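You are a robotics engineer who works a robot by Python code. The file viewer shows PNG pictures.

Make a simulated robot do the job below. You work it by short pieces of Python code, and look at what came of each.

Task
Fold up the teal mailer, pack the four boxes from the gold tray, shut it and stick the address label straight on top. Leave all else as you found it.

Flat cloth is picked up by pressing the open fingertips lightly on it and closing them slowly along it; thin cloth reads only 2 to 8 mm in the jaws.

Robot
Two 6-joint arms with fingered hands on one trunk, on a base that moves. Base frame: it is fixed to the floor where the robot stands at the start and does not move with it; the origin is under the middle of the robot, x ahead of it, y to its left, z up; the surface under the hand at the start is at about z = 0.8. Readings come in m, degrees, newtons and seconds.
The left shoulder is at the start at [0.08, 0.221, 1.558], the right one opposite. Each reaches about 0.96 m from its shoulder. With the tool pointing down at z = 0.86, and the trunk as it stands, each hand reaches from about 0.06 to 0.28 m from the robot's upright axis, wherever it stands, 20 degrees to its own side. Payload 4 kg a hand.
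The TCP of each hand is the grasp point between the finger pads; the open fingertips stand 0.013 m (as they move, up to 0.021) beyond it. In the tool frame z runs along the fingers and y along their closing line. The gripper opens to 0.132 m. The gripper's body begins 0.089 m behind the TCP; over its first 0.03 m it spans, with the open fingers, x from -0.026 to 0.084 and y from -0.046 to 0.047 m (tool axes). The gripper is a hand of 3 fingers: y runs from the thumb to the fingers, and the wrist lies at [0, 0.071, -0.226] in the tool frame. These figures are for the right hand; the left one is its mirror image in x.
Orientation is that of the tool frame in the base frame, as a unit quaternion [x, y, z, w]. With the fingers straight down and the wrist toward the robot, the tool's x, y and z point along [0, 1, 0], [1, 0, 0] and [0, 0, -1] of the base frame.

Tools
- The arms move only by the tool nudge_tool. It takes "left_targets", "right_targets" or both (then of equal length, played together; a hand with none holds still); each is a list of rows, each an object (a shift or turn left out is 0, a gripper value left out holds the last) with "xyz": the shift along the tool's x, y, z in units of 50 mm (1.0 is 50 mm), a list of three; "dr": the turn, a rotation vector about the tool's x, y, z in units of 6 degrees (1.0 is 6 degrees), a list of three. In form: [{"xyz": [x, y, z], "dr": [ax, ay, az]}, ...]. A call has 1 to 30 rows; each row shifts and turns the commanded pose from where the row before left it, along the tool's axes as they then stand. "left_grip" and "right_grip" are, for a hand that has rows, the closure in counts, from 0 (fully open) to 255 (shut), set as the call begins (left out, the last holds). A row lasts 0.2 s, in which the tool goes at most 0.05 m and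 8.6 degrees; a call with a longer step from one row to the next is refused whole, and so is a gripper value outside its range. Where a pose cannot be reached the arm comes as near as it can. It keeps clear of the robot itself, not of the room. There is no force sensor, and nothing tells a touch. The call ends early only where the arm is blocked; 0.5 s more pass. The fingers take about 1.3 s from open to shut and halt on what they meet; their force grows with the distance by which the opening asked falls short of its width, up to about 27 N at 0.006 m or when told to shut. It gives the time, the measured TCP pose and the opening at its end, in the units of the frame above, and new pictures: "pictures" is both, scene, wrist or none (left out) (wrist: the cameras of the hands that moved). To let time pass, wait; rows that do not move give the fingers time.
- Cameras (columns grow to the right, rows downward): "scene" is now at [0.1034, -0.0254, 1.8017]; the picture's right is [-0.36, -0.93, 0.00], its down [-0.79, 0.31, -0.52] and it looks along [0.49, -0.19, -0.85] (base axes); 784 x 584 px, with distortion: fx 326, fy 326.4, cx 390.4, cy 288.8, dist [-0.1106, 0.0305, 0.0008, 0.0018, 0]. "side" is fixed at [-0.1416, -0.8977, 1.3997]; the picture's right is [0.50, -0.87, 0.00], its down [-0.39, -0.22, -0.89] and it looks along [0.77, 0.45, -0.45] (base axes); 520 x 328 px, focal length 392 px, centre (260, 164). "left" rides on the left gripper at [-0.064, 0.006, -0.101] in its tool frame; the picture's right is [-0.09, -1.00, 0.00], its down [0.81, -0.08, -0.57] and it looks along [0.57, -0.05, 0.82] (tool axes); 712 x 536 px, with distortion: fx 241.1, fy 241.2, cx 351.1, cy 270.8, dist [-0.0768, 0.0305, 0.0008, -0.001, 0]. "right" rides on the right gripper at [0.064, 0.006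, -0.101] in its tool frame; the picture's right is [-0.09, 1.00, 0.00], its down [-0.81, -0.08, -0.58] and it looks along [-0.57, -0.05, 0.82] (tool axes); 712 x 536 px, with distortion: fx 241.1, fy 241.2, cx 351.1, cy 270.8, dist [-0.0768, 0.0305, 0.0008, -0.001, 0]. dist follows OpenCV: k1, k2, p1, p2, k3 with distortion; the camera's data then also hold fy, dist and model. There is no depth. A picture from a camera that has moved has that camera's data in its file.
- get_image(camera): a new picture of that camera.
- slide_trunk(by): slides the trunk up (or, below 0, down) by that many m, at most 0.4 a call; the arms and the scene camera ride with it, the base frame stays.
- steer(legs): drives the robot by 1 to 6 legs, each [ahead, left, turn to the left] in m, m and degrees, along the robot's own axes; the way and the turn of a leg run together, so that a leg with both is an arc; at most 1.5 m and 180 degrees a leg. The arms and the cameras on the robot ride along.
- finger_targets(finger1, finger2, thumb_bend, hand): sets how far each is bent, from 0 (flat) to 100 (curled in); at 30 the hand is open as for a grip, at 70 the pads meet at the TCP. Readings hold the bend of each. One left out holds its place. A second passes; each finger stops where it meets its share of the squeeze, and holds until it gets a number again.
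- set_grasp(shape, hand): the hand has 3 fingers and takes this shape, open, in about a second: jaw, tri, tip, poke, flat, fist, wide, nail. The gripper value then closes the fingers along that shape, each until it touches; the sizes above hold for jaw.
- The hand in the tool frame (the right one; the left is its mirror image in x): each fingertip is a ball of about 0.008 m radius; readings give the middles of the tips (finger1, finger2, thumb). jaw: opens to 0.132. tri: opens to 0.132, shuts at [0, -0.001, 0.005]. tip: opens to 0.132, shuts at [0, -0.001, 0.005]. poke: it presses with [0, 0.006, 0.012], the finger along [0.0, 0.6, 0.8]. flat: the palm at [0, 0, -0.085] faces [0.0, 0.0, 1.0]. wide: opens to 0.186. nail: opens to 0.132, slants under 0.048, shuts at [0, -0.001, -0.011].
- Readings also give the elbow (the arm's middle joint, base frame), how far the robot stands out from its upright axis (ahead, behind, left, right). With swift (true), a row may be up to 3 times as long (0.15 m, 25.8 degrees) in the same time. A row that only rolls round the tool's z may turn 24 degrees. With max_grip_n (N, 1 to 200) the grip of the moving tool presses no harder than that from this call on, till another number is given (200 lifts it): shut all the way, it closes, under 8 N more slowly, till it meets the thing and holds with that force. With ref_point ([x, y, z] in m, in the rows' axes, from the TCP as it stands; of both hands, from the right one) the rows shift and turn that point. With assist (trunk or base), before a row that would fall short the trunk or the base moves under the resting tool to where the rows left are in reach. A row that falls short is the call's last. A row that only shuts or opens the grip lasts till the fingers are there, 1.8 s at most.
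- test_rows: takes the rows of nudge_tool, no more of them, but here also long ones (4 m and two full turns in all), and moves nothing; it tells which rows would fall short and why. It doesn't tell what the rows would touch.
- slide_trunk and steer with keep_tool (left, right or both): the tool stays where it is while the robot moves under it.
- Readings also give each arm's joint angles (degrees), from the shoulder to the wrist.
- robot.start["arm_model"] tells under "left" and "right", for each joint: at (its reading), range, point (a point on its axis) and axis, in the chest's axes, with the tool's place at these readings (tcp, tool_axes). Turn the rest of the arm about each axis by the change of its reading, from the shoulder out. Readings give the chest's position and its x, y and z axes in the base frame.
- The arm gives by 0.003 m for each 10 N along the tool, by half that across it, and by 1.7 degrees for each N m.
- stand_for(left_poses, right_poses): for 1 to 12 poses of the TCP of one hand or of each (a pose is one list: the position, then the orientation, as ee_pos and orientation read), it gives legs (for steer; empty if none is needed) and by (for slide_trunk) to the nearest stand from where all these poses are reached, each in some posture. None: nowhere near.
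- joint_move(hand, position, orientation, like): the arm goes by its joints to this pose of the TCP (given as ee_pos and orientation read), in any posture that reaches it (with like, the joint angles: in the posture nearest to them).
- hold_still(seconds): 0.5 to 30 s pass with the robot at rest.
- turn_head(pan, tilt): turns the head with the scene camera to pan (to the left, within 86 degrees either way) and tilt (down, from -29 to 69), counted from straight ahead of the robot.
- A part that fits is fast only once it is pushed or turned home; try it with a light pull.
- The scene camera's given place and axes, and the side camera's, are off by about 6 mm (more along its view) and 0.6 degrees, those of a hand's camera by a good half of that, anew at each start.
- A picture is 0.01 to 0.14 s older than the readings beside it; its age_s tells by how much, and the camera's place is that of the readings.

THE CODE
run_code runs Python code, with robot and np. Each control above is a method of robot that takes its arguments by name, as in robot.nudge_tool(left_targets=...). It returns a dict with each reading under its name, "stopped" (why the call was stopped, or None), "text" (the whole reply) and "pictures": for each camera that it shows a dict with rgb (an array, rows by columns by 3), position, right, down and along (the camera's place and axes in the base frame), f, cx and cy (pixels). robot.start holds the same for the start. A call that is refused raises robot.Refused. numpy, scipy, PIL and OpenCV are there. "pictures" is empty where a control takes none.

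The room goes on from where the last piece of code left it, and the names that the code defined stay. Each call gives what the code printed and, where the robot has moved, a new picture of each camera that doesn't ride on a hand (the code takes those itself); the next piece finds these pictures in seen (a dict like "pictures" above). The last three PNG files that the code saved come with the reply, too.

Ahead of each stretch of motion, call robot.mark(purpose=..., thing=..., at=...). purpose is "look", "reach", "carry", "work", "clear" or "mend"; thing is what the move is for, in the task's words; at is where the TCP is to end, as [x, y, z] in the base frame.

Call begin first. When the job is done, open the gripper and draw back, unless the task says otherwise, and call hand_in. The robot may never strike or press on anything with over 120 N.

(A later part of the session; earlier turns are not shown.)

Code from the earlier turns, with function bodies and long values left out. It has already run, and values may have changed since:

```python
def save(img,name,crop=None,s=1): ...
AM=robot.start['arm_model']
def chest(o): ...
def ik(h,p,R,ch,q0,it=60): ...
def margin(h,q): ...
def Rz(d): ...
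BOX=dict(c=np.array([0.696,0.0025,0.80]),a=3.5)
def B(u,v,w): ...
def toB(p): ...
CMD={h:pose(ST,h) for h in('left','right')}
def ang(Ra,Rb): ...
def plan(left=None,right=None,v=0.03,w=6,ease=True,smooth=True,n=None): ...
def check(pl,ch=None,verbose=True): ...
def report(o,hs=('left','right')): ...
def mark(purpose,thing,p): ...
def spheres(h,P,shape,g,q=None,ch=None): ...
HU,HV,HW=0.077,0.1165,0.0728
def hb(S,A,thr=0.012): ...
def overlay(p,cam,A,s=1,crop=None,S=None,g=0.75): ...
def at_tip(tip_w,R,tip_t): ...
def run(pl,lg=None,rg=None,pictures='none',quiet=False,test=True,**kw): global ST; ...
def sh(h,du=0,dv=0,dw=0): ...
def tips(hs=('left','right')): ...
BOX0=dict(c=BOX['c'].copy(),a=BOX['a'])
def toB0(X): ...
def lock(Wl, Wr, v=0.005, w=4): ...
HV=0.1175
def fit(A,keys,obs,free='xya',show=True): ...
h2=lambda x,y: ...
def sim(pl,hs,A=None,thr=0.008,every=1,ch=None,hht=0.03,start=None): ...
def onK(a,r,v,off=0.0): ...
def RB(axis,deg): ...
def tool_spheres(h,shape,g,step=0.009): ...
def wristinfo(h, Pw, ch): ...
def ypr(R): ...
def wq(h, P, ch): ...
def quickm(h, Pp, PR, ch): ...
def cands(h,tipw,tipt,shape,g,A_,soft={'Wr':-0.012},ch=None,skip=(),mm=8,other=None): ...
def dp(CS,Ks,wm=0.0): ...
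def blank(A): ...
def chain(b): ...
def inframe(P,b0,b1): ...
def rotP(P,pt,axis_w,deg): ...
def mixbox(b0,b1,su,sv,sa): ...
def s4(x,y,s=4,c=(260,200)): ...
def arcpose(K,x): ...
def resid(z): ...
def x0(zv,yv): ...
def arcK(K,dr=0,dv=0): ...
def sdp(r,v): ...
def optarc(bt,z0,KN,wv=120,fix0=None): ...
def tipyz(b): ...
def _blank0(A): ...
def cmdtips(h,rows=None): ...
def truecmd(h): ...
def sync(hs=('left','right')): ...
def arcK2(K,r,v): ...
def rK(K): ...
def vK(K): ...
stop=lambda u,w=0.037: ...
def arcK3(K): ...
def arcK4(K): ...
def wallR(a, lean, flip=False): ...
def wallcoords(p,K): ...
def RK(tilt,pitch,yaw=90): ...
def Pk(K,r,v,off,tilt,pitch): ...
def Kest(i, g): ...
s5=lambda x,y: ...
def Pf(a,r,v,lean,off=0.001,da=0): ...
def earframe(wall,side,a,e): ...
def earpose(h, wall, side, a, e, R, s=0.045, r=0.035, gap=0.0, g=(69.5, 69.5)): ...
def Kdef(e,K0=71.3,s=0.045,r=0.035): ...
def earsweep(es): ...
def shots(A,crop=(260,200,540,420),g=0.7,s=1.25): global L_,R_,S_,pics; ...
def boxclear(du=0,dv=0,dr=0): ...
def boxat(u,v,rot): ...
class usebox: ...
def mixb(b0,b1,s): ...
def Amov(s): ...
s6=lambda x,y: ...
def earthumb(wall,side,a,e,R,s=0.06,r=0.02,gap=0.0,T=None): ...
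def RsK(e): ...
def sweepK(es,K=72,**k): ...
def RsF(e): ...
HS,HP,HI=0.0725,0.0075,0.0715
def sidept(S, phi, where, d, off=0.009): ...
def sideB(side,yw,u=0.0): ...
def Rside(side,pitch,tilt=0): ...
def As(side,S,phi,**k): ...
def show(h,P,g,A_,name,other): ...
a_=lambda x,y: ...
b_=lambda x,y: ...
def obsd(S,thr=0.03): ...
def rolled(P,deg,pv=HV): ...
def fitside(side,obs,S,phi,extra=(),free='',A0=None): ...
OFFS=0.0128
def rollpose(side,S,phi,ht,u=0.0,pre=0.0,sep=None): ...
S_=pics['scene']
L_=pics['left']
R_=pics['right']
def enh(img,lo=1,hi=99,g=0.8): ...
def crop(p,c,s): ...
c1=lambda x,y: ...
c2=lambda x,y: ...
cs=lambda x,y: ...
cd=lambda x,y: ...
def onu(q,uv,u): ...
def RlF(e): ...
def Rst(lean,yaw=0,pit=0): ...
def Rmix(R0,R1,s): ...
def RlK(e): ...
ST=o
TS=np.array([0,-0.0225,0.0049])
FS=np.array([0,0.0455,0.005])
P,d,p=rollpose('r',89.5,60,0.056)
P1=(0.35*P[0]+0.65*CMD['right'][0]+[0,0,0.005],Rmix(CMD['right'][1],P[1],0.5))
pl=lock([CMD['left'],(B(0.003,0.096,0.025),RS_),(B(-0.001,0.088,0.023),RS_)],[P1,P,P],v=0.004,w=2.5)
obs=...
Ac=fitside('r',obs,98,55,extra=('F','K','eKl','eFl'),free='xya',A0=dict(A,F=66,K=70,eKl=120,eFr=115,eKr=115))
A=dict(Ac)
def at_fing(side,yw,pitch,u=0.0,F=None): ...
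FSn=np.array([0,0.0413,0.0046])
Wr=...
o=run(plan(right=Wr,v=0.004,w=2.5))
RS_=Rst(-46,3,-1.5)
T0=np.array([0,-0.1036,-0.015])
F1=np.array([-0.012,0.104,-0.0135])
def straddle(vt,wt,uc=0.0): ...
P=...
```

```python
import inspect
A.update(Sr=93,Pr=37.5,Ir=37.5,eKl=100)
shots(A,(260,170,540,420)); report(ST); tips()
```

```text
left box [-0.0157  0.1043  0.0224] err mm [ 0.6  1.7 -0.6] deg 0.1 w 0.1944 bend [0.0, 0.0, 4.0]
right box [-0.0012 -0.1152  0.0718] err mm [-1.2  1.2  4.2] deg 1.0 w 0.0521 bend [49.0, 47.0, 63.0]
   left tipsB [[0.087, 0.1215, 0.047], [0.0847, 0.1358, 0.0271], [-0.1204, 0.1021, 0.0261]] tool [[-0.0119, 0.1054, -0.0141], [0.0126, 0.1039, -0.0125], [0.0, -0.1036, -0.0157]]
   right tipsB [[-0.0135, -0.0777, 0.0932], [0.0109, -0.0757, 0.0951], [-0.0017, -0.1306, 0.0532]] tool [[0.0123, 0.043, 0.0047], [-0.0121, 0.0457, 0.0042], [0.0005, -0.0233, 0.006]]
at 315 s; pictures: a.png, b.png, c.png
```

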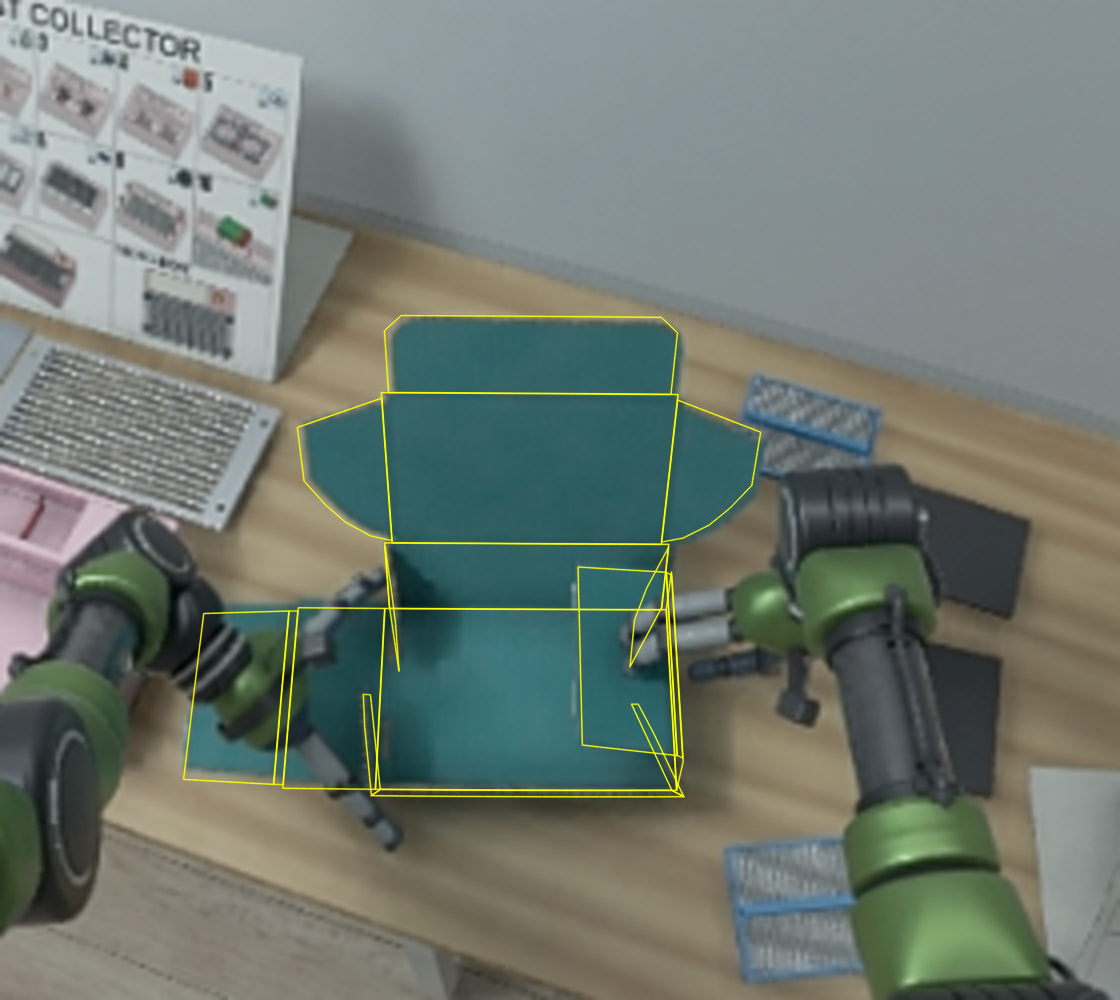

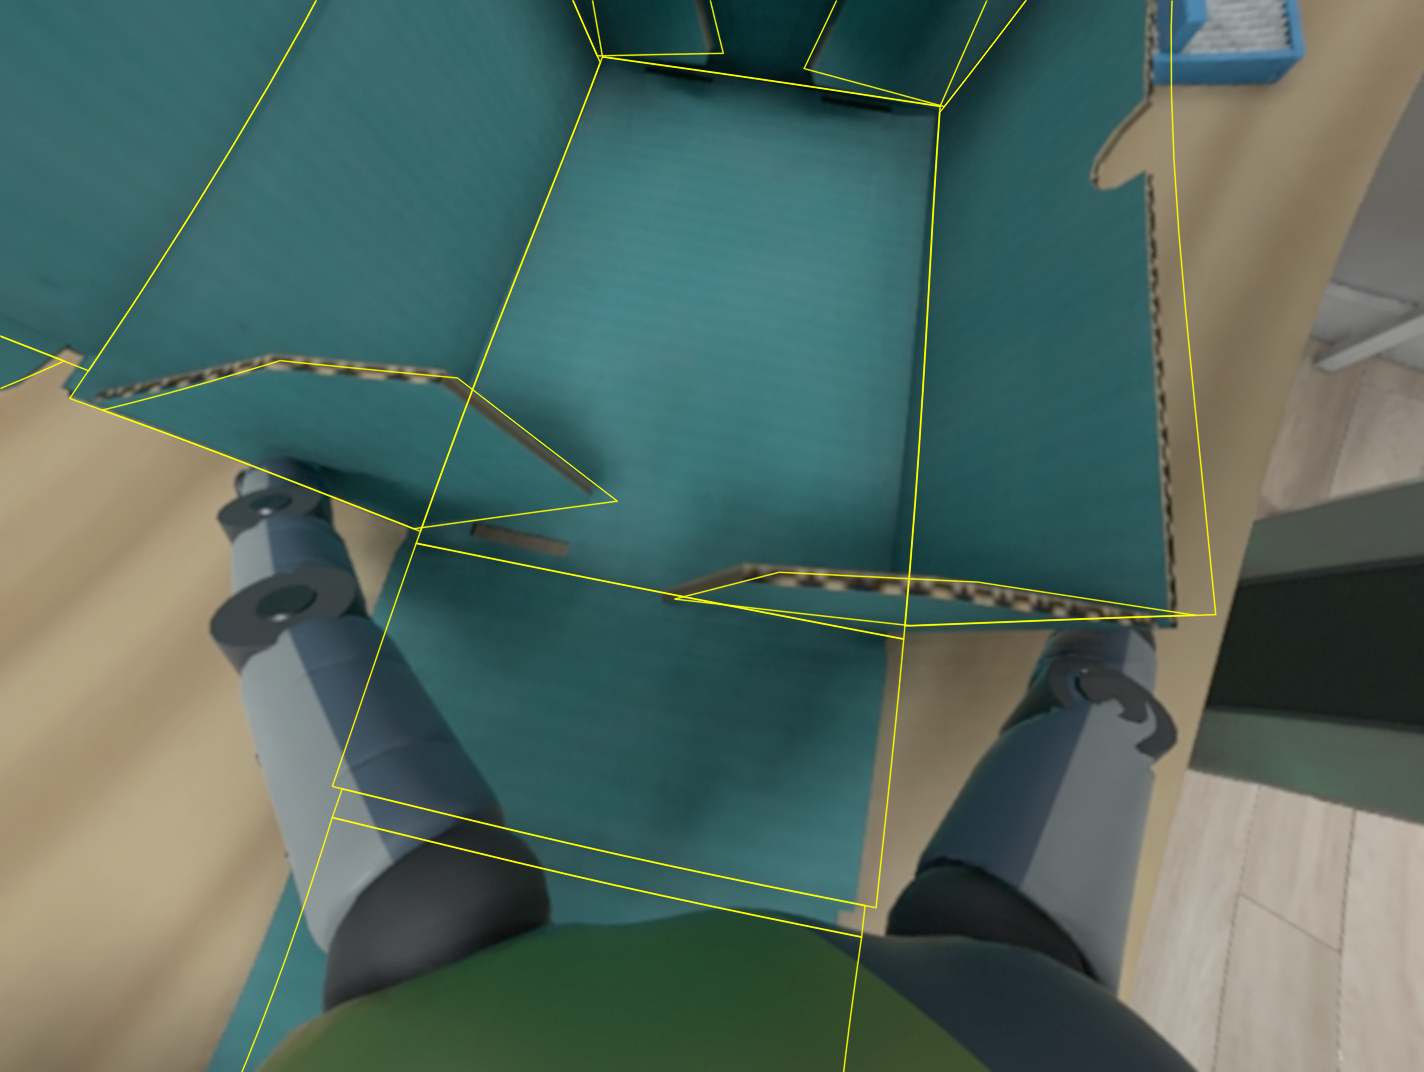

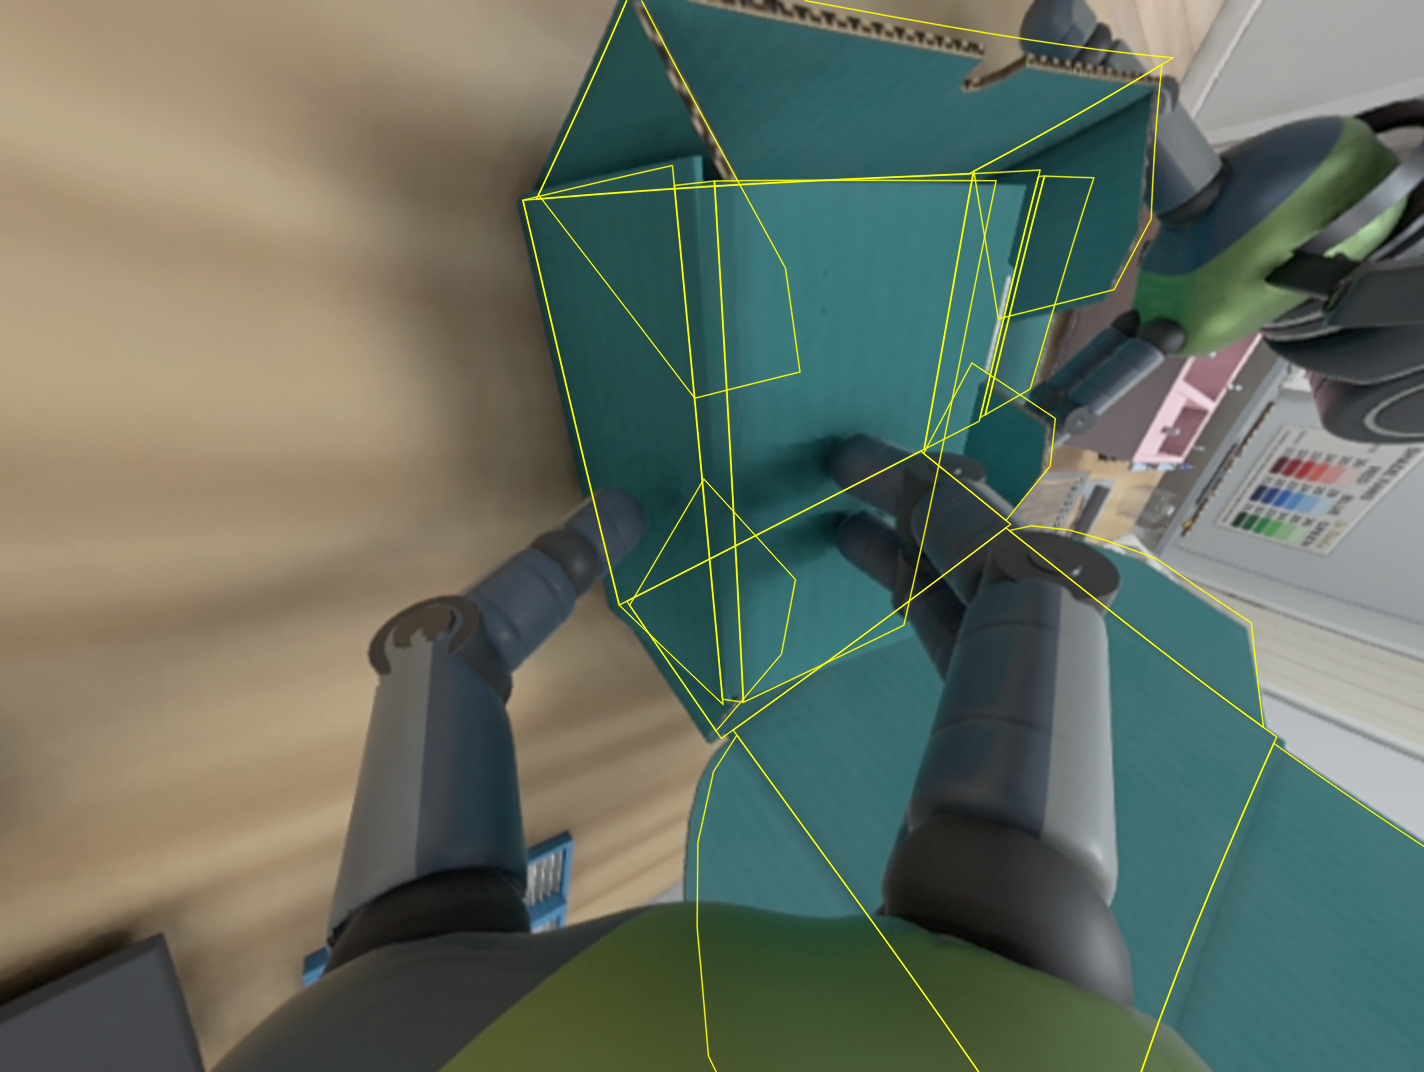

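```python
for n,p in blank(A).items(): print(n,p.round(3).tolist())
save(crop(L_,(300,250,640,500),4),'a.png'); save(crop(L_,(10,130,330,440),4),'b.png')
print(T0,F1,TS,FS,OFFS,HV,HU,HS,HP)
```

```text
base [[-0.077, -0.118, 0.0], [0.077, -0.118, 0.0], [0.077, 0.118, 0.0], [-0.077, 0.118, 0.0]]
F [[-0.077, -0.114, 0.0], [-0.102, -0.114, 0.068], [-0.102, 0.114, 0.068], [-0.077, 0.114, 0.0]]
K [[0.077, -0.114, 0.0], [0.103, -0.114, 0.069], [0.103, 0.114, 0.069], [0.077, 0.114, 0.0]]
L [[0.103, -0.108, 0.069], [0.153, -0.108, 0.21], [0.153, 0.108, 0.21], [0.103, 0.108, 0.069]]
T [[0.153, -0.102, 0.21], [0.171, -0.102, 0.26], [0.175, -0.09, 0.272], [0.175, 0.09, 0.272], [0.171, 0.102, 0.26], [0.153, 0.102, 0.21]]
eFl [[-0.078, 0.114, 0.002], [-0.009, 0.122, 0.027], [-0.027, 0.122, 0.077], [-0.054, 0.119, 0.081], [-0.101, 0.114, 0.066]]
eKl [[0.078, 0.114, 0.002], [0.01, 0.101, 0.028], [0.029, 0.101, 0.077], [0.056, 0.105, 0.081], [0.102, 0.114, 0.065]]
Sl [[-0.077, 0.118, 0.0], [-0.077, 0.19, 0.0], [0.077, 0.19, 0.0], [0.077, 0.118, 0.0]]
Pl [[-0.074, 0.19, 0.0], [-0.074, 0.198, 0.0], [0.074, 0.198, 0.0], [0.074, 0.19, 0.0]]
Il [[-0.074, 0.198, 0.0], [-0.071, 0.269, 0.0], [0.071, 0.269, 0.0], [0.074, 0.198, 0.0]]
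Wl [[0.104, 0.108, 0.071], [0.105, 0.124, 0.077], [0.109, 0.143, 0.093], [0.115, 0.157, 0.111], [0.122, 0.171, 0.135], [0.139, 0.171, 0.184], [0.152, 0.108, 0.205]]
eFr [[-0.078, -0.114, 0.002], [-0.015, -0.082, 0.025], [-0.033, -0.082, 0.074], [-0.058, -0.093, 0.079], [-0.101, -0.114, 0.066]]
eKr [[0.078, -0.114, 0.002], [0.016, -0.082, 0.026], [0.035, -0.082, 0.075], [0.06, -0.093, 0.08], [0.102, -0.114, 0.065]]
Sr [[-0.077, -0.118, 0.0], [-0.077, -0.114, 0.072], [0.077, -0.114, 0.072], [0.077, -0.118, 0.0]]
Pr [[-0.074, -0.114, 0.072], [-0.074, -0.109, 0.078], [0.074, -0.109, 0.078], [0.074, -0.114, 0.072]]
Ir [[-0.074, -0.109, 0.078], [-0.071, -0.039, 0.093], [0.071, -0.039, 0.093], [0.074, -0.109, 0.078]]
Wr [[0.104, -0.108, 0.071], [0.105, -0.124, 0.077], [0.108, -0.143, 0.093], [0.113, -0.157, 0.111], [0.12, -0.171, 0.135], [0.137, -0.171, 0.184], [0.152, -0.108, 0.205]]
[ 0.     -0.1036 -0.015 ] [-0.012   0.104  -0.0135] [ 0.     -0.0225  0.0049] [0.     0.0455 0.005 ] 0.0128 0.1175 0.077 0.0725 0.0075
at 315 s; pictures: a.png, b.png
```

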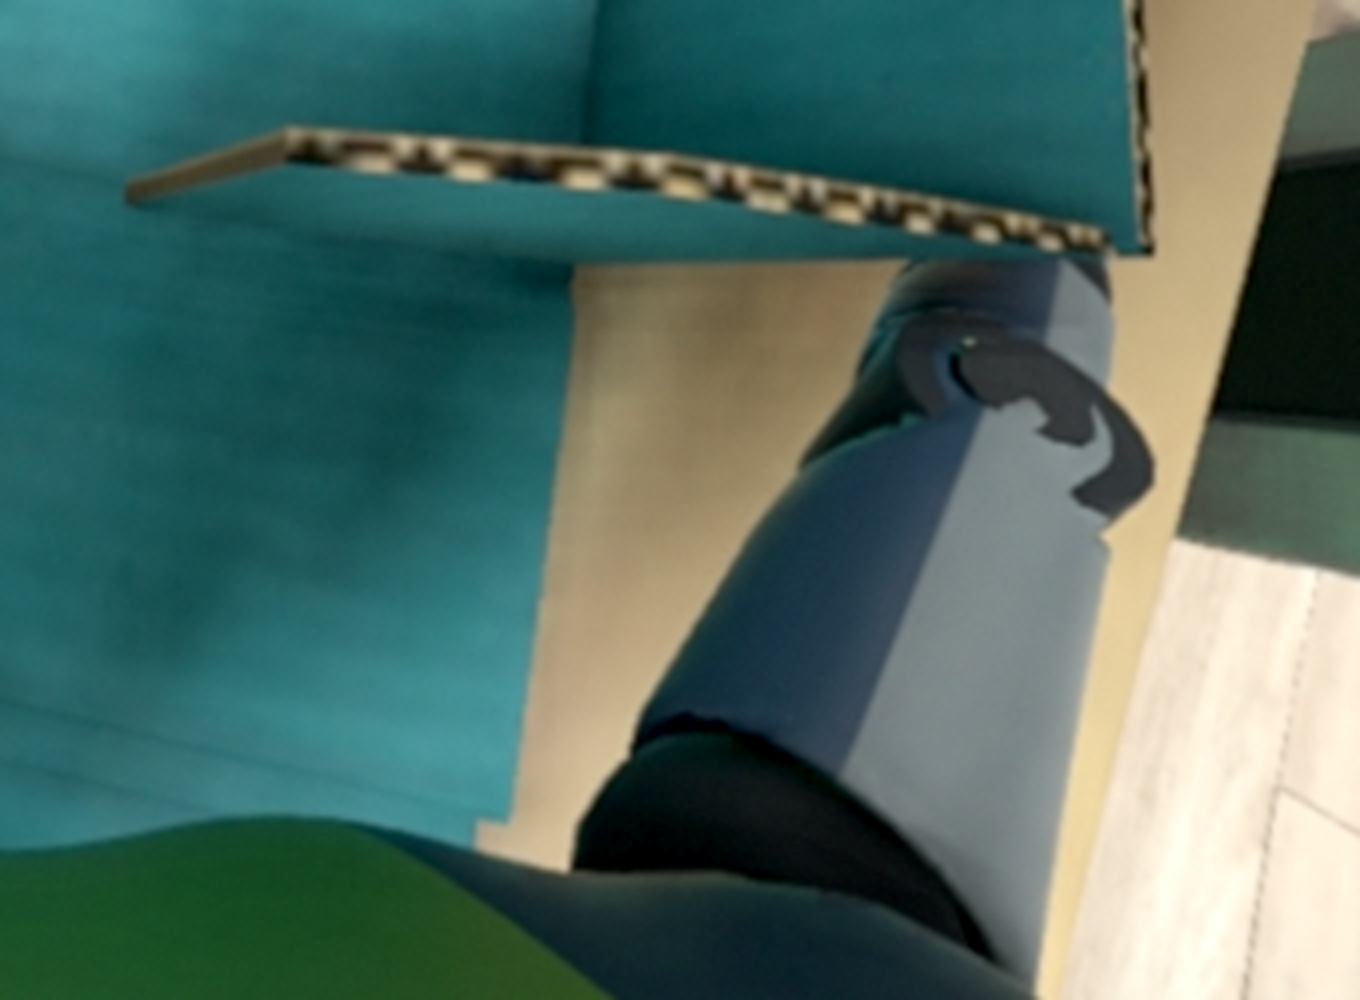

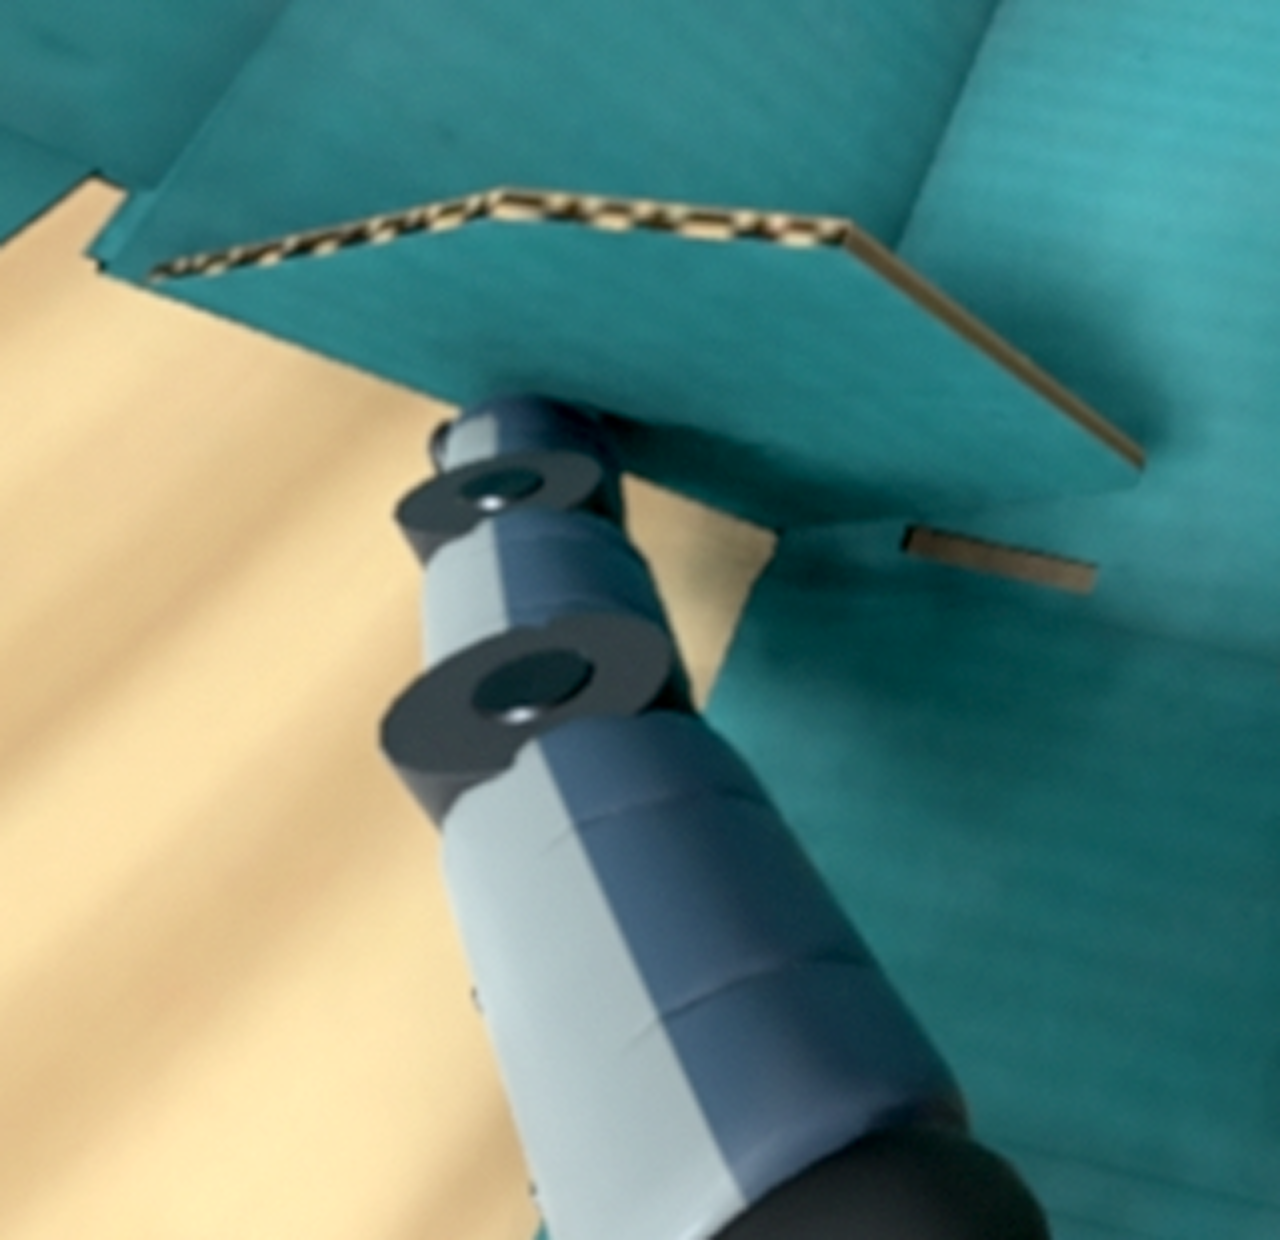

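```python
ca=lambda x,y:(300+x/4-0.375,250+y/4-0.375); cb=lambda x,y:(10+x/4-0.375,130+y/4-0.375)
obs=[('left',L_,('Sl',1),ca(510,823)),('left',L_,('Sl',0,1),ca(575,300)),('left',L_,('Sl',3,2),cb(705,712)),('left',L_,('Sl',3,2),cb(772,562)),('left',L_,('Il',3,2),h2(207,1070)),
 ('left',L_,('F',1,2),ca(1135,240)),('left',L_,('F',1,2),h2(1143,20)),('left',L_,('F',0,3),ca(590,100)),('left',L_,('K',0,3),cb(950,130)),('left',L_,('K',1,2),cb(200,130)),
 ('left',L_,('eKl',1),cb(1143,465)),('left',L_,('eKl',2),cb(848,225)),('left',L_,('eFl',1),ca(125,195)),('left',L_,('eFl',2),ca(287,130)),
 ('right',R_,('Sr',0,3),h2(560,390)),('right',R_,('Sr',0,3),h2(605,590)),('right',R_,('Sr',0,1),h2(600,180)),
 ('scene',S_,('T',2,3),s6(530,319)),('scene',S_,('Il',1),s6(182,771)),('scene',S_,('Wl',5),s6(301,428)),('scene',S_,('Wr',5),s6(764,438))]
A=fit(A,['F','K','eKl','eFl','L'],obs,'xya')
save(overlay(S_,'scene',A,4,(260,170,540,420)),'a.png'); save(overlay(L_,'left',A,2,g=0.7),'b.png'); save(overlay(R_,'right',A,2,g=0.7),'c.png'); report(ST); tips()
```

```text
{'F': 70.7, 'K': 69.6, 'eKl': 99.7, 'eFl': 82.6, 'L': 2.9} box [-0.055  -0.0144  0.    ] -4.8 res [-0.4 -3.1  0.1  0.8 -1.1  0.8  5.1  3.5  1.8 -2.  -3.2  6.5  1.9 -0.3
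 -1.  -3.1 -1.6 -0.5  0.6  2.4  2.3 -0.1  0.4  0.4 -0.3  0.2 -0.7  0.5
  0. ]
left box [-0.0198  0.1049  0.0224] err mm [ 0.6  1.7 -0.6] deg 0.1 w 0.1944 bend [0.0, 0.0, 4.0]
right box [-0.0009 -0.1143  0.0718] err mm [-1.2  1.2  4.2] deg 1.0 w 0.0521 bend [49.0, 47.0, 63.0]
   left tipsB [[0.0825, 0.1242, 0.047], [0.08, 0.1385, 0.0271], [-0.1245, 0.1007, 0.0261]] tool [[-0.0119, 0.1054, -0.0141], [0.0126, 0.1039, -0.0125], [0.0, -0.1036, -0.0157]]
   right tipsB [[-0.014, -0.077, 0.0932], [0.0103, -0.0745, 0.0951], [-0.0011, -0.1296, 0.0532]] tool [[0.0123, 0.043, 0.0047], [-0.0121, 0.0457, 0.0042], [0.0005, -0.0233, 0.006]]
at 315 s; pictures: a.png, b.png, c.png
```

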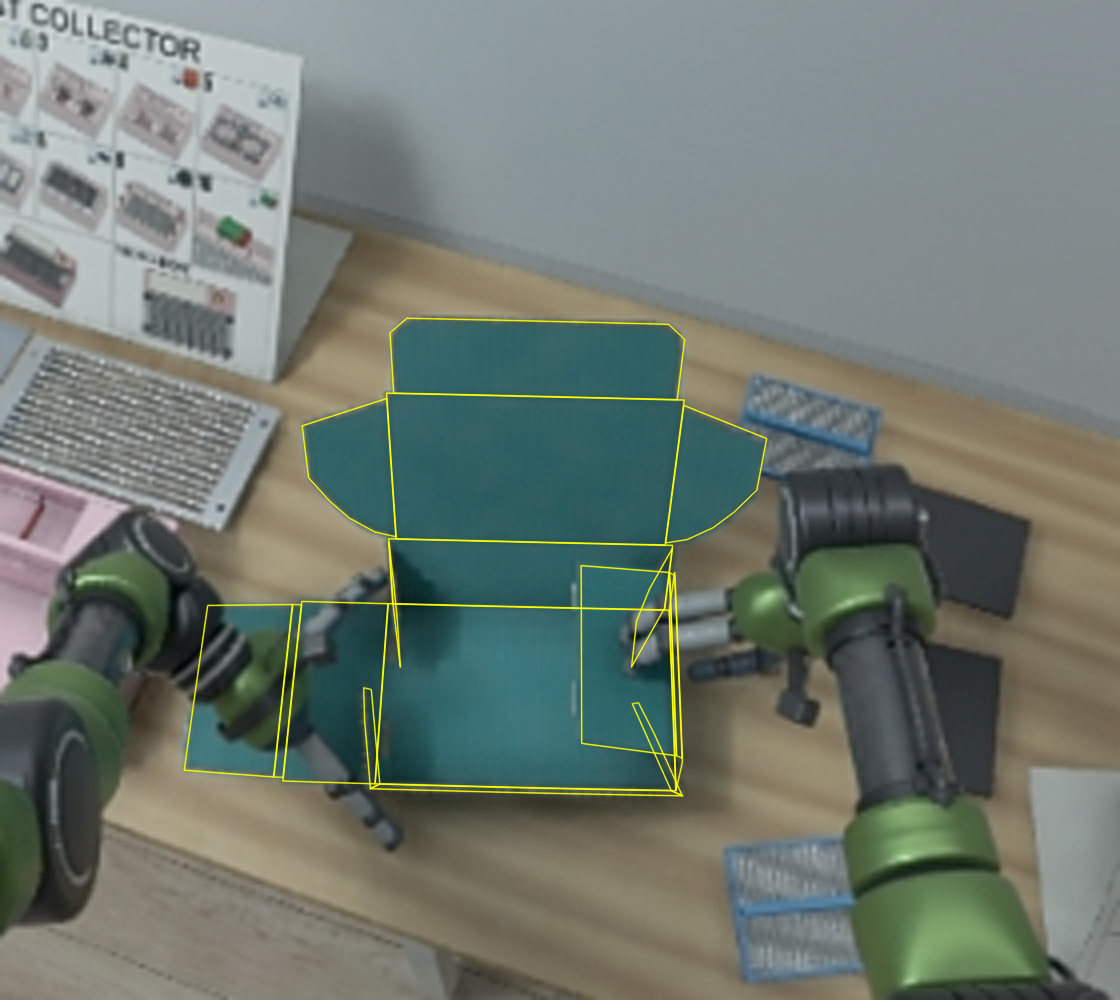

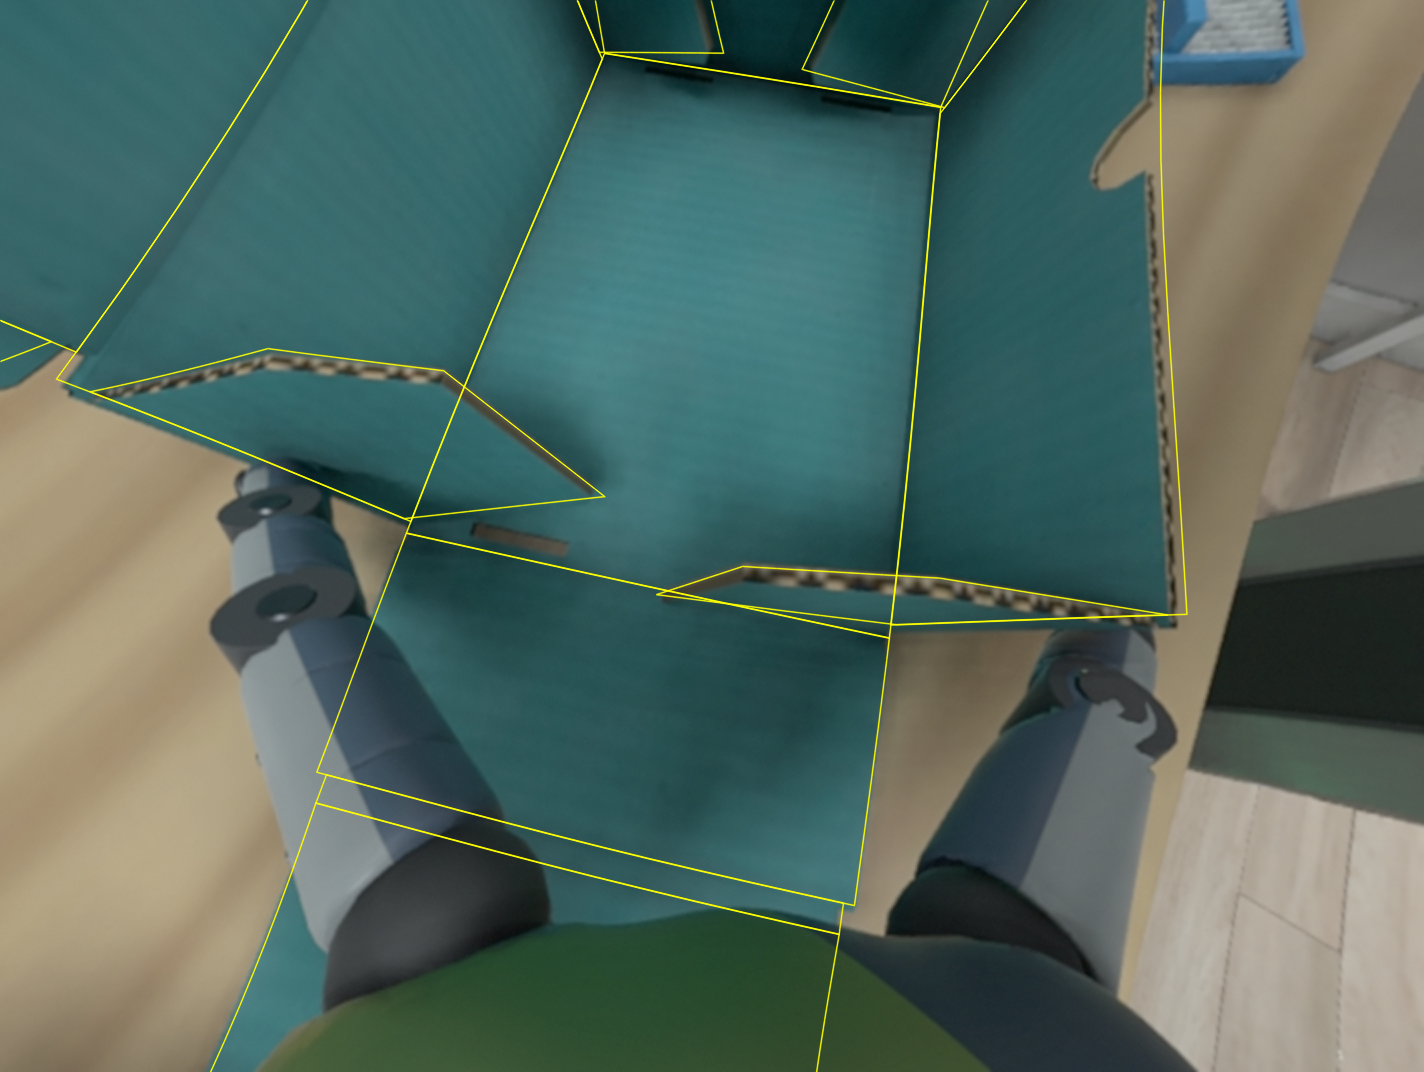

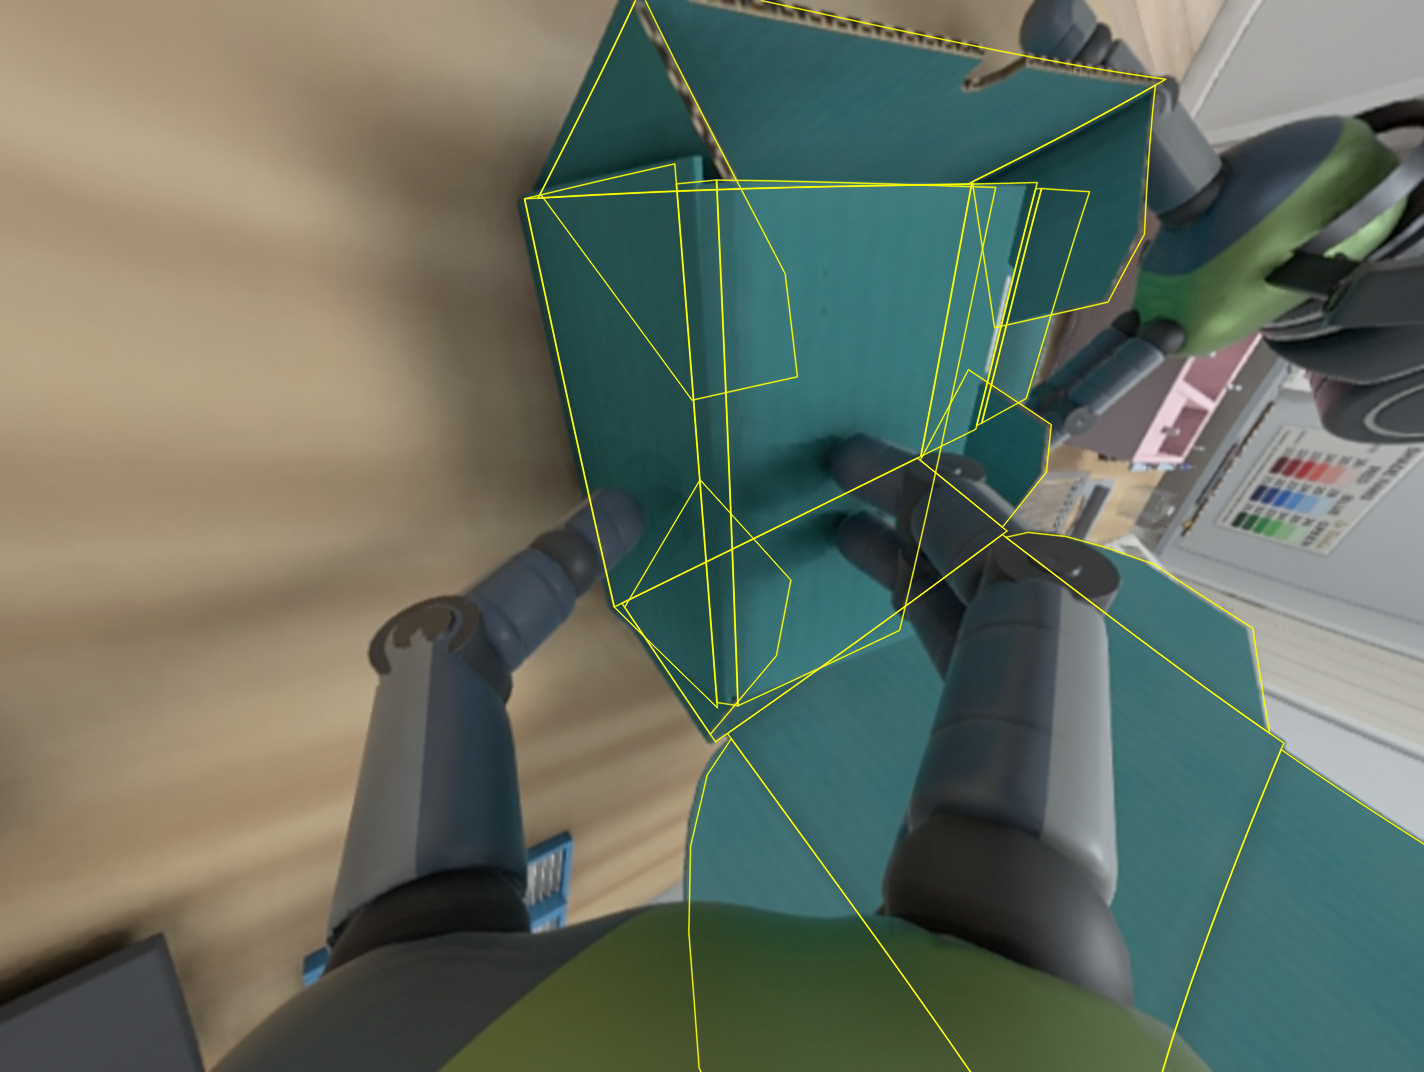

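```python
print(ST['left_joint angles'],ST['right_joint angles'])
for lean,yaw,pit in((-46,3,-1.5),(-46,2,0),(-50,3,-1.5),(-42,3,-1.5)):
    RS_=Rst(lean,yaw,pit); P=straddle(0.110,0.028)
    t=[toB(P[0]+P[1]@x).round(4) for x in(F1,T0)]
    s=[]
    for dz in(0,-0.02,-0.04,-0.06,-0.08):
        c=chest(ST); ch=(c[0]+[0,0,dz],c[1])
        q,e=ik('left',*P,ch,np.array(ST['left_joint angles']),300); s.append((int(margin('left',q)),round(float(e),3)))
    S=spheres('left',P,'jaw',(0,0),q,ch)
    print(lean,yaw,pit,t,s,str(hb(S,A,0.008)).replace("'",""),obsd(S))
for nm,P in(('cur',CMD['right']),('60',rollpose('r',89.5,60,0.056)[0]),('130',rollpose('r',89.5,130,0.026)[0]),('close',at_tip(sideB('r',(-0.012,0.03)),Rside('r',5),TS))):
    s=[]
    for dz in(0,-0.02,-0.04,-0.06,-0.08):
        c=chest(ST); ch=(c[0]+[0,0,dz],c[1])
        q,e=ik('right',*P,ch,np.array(ST['right_joint angles']),300); s.append((int(margin('right',q)),round(float(e),3)))
    print(nm,s,q.round(0))
```

```text
[6.1, 21.6, 0.0, 28.6, 37.4, -96.7, -31.1] [-1.6, 2.4, 0.0, 79.6, -4.2, -82.2, -88.0]
-46 3 -1.5 [array([0.104 , 0.1107, 0.0291]), array([-0.104 ,  0.1093,  0.0269])] [(12, 0.026), (13, 0.015), (12, 0.0), (4, 0.0), (0, 0.0)] {F: (1, th2), K: (0, f12), eFl: (1, th2), eKl: (0, f12), table: (4, f22)} {'pink': (19, 'wrist'), 'TABLE': (6, 'f22')}
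-46 2 0 [array([0.1039, 0.1089, 0.0318]), array([-0.1039,  0.1111,  0.0242])] [(13, 0.024), (6, 0.014), (12, 0.0), (5, 0.0), (0, 0.0)] {F: (3, th2), K: (-2, f12), eFl: (3, th2), eKl: (-2, f12), table: (6, f22)} {}
-50 3 -1.5 [array([0.104 , 0.111 , 0.0294]), array([-0.104 ,  0.109 ,  0.0266])] [(11, 0.034), (10, 0.02), (3, 0.006), (6, 0.0), (0, 0.0)] {F: (2, th2), K: (0, f12), eFl: (2, th2), eKl: (0, f12), table: (3, f22)} {'pink': (6, 'wrist'), 'TABLE': (5, 'f22')}
-42 3 -1.5 [array([0.104 , 0.1105, 0.0287]), array([-0.104 ,  0.1095,  0.0273])] [(13, 0.019), (5, 0.004), (9, 0.0), (3, 0.0), (0, 0.003)] {F: (1, th2), K: (-1, f12), eFl: (1, th2), eKl: (-1, f12), table: (4, f22)} {}
cur [(33, 0.0), (29, 0.0), (26, 0.0), (23, 0.0), (19, 0.0)] [ -2.   1.   0.  93.  -5. -95. -88.]
60 [(35, 0.0), (32, 0.0), (28, 0.0), (25, 0.0), (22, 0.0)] [  7.   1.   0.  90.  10. -93. -95.]
130 [(33, 0.0), (30, 0.0), (26, 0.0), (23, 0.0), (20, 0.0)] [-10.   2.   0.  89. -16. -95. -80.]
close [(25, 0.0), (21, 0.0), (18, 0.0), (15, 0.0), (12, 0.0)] [ -20.    6.    0.   84.  -33. -102.  -72.]
at 315 s; pictures: none, as the robot has not moved
```

```python
print(AM['left']['range'])
RS_=Rst(-46,3,-1.5); P=straddle(0.110,0.028)
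for dx,dy,dz in((0,0,-0.045),(0,0,-0.055),(0.03,0,0),(0.04,0,0),(0.03,0,-0.02),(0.05,0,0),(0.03,0.03,0),(0.03,-0.03,0)):
    c=chest(ST); ch=(c[0]+[dx,dy,dz],c[1])
    q,e=ik('left',*P,ch,np.array(ST['left_joint angles']),300); S=spheres('left',P,'jaw',(0,0),q,ch)
    s=[]
    for PR in(CMD['right'],rollpose('r',89.5,130,0.026)[0],at_tip(sideB('r',(-0.012,0.03)),Rside('r',5),TS)):
        qr,er=ik('right',*PR,ch,np.array(ST['right_joint angles']),300); s.append((int(margin('right',qr)),obsd(spheres('right',PR,'jaw',(47,64),qr,ch))))
    print((dx,dy,dz),q.round(0),round(float(e),4),obsd(S),s)
print(ST['text'])
```

```text
[[-107.0, 107.0], [-66.0, 124.0], [0.0, 0.0], [2.0, 147.0], [-164.0, 164.0], [-115.0, 115.0], [-172.0, 172.0]]
(0, 0, -0.045) [   4.   28.    0.   27.   33. -105.  -25.] 0.0001 {'pink': (19, 'wrist'), 'TABLE': (6, 'f22')} [(25, {}), (26, {}), (17, {})]
(0, 0, -0.055) [   4.   25.    0.   35.   34. -109.  -23.] 0.0 {'pink': (19, 'wrist'), 'TABLE': (6, 'f22')} [(23, {}), (24, {}), (16, {})]
(0.03, 0, 0) [  4.  36.   0.   2.  31. -90. -35.] 0.0112 {'pink': (19, 'wrist'), 'TABLE': (6, 'f22')} [(32, {}), (32, {}), (23, {})]
(0.04, 0, 0) [  4.  32.   0.   8.  32. -92. -34.] 0.0037 {'pink': (19, 'wrist'), 'TABLE': (6, 'f22')} [(32, {}), (32, {}), (22, {})]
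(0.03, 0, -0.02) [   4.   25.    0.   27.   33. -102.  -28.] 0.0 {'pink': (19, 'wrist'), 'TABLE': (6, 'f22')} [(29, {}), (29, {}), (20, {})]
(0.05, 0, 0) [  4.  26.   0.  20.  32. -97. -31.] 0.0001 {'pink': (19, 'wrist'), 'TABLE': (6, 'f22')} [(32, {}), (32, {}), (22, {})]
(0.03, 0.03, 0) [ -0.  36.   0.   2.  35. -88. -33.] 0.0102 {'pink': (19, 'wrist'), 'TABLE': (6, 'f22')} [(33, {}), (34, {}), (25, {})]
(0.03, -0.03, 0) [   8.   26.    0.   23.   29. -101.  -32.] 0.0134 {'pink': (19, 'wrist'), 'TABLE': (6, 'f22')} [(32, {}), (31, {}), (21, {})]
time: 314.4
left_ee_pos: [0.629, 0.0872, 0.8261]
left_orientation: [0.605, 0.674, -0.257, 0.337]
left_grip_width: 0.1944
left_shape: fingers
left_bend: [0.0, 0.0, 4.0]
left_fingertips: [[-0.0119, 0.1054, -0.0141], [0.0126, 0.1039, -0.0125], [0.0, -0.1036, -0.0157]]
left_joint angles: [6.1, 21.6, 0.0, 28.6, 37.4, -96.7, -31.1]
left_elbow: [0.4283, 0.2383, 1.2215]
right_ee_pos: [0.6437, -0.1323, 0.8755]
right_orientation: [-0.002, 0.951, 0.308, -0.003]
right_grip_width: 0.0521
right_shape: fingers
right_bend: [49.0, 47.0, 63.0]
right_fingertips: [[0.0123, 0.043, 0.0047], [-0.0121, 0.0457, 0.0042], [0.0005, -0.0233, 0.006]]
right_joint angles: [-1.6, 2.4, 0.0, 79.6, -4.2, -82.2, -88.0]
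right_elbow: [0.314, -0.2171, 1.185]
right joints allow a turn about the tool's z of: [270.0, -70.0]
trunk travel left (down, up): [-0.811, 0.029]
robot x, y, heading: [0.1794, -0.0021, 0.4]
stands out: [0.566, 0.29, 0.32, 0.295]
chest position: [0.178, -0.0006, 1.558]
chest axes: [[1.0, 0.003, -0.0015], [-0.003, 1.0, 0.0001], [0.0015, -0.0001, 1.0]]
head pan, tilt: [-0.1, 59.9]
at 315 s; pictures: none, as the robot has not moved
```

```python
robot.mark(purpose='mend',thing='front and back walls of the teal mailer',at=straddle(0.124,0.028)[0].round(3).tolist())
ST=robot.slide_trunk(by=-0.05,keep_tool='both'); print(ST['stopped'],ST['chest position']); report(ST)
old=dict(CMD); sync(); 
for h in CMD: print(h,'cmd shift mm',((CMD[h][0]-old[h][0])@Rz(BOX['a'])*1000).round(1),round(ang(CMD[h][1],old[h][1]),2))
mid=(sh('left',0.006,0.012,0)[0],Rmix(CMD['left'][1],RS_,0.5))
pl=plan(left=[mid,straddle(0.124,0.028)],v=0.01)
sim(pl,{'left':('jaw',0,(0,0)),'right':('jaw',0,(47,64))},A,0.008,1)
```

```text
None [0.1793, 0.0004, 1.5077]
left box [-0.0201  0.1045  0.0229] err mm [ 0.3  1.3 -0.1] deg 0.2 w 0.1947 bend [0.0, 0.0, 4.0]
right box [-0.001  -0.1151  0.0703] err mm [-1.3  0.4  2.7] deg 0.8 w 0.0519 bend [49.0, 47.0, 63.0]
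left cmd shift mm [ 0.1  0.3 -0.9] 0.18
right cmd shift mm [ 0.4 -0.  -0.1] 0.03
left rows 4 min margin 4 max err 0.0001 max joint step 8 end q [   5.   26.    0.   32.   32. -108.  -25.]
0  L{eKl: (6, f12)}
1  L{K: (7, f12), eKl: (6, f12)}
2  L{K: (5, f12), eKl: (5, f12)}
3  L{pink: (16, wrist), TABLE: (6, f22)}
at 316 s; pictures: scene, side
```

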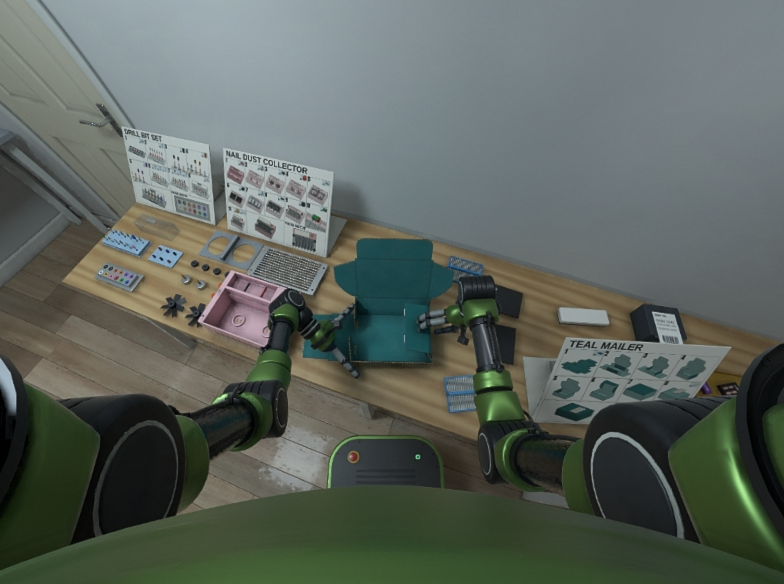

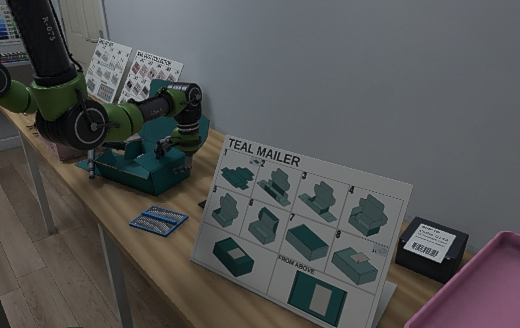

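```python
run(pl); shots(A,(250,150,550,420)); report(ST); tips()
```

```text
left box [-0.0009  0.1185  0.0128] err mm [-0.6  0.6 -1. ] deg 0.2 w 0.1934 bend [0.0, 0.0, 5.0]
left box [-0.0009  0.1185  0.0128] err mm [-0.6  0.6 -1. ] deg 0.2 w 0.1934 bend [0.0, 0.0, 5.0]
right box [-0.001  -0.1154  0.0701] err mm [-1.6  0.1  2.6] deg 0.8 w 0.052 bend [49.0, 47.0, 63.0]
   left tipsB [[0.1036, 0.1242, 0.0273], [0.1019, 0.1417, 0.0093], [-0.1046, 0.1243, 0.0267]] tool [[-0.0125, 0.1042, -0.0124], [0.0126, 0.1039, -0.0125], [0.0, -0.1036, -0.0157]]
   right tipsB [[-0.0141, -0.078, 0.0914], [0.0102, -0.0755, 0.0933], [-0.0012, -0.1308, 0.0516]] tool [[0.0123, 0.043, 0.0047], [-0.0121, 0.0457, 0.0042], [0.0005, -0.0233, 0.006]]
at 318 s; pictures: scene, side, a.png, b.png, c.png
```

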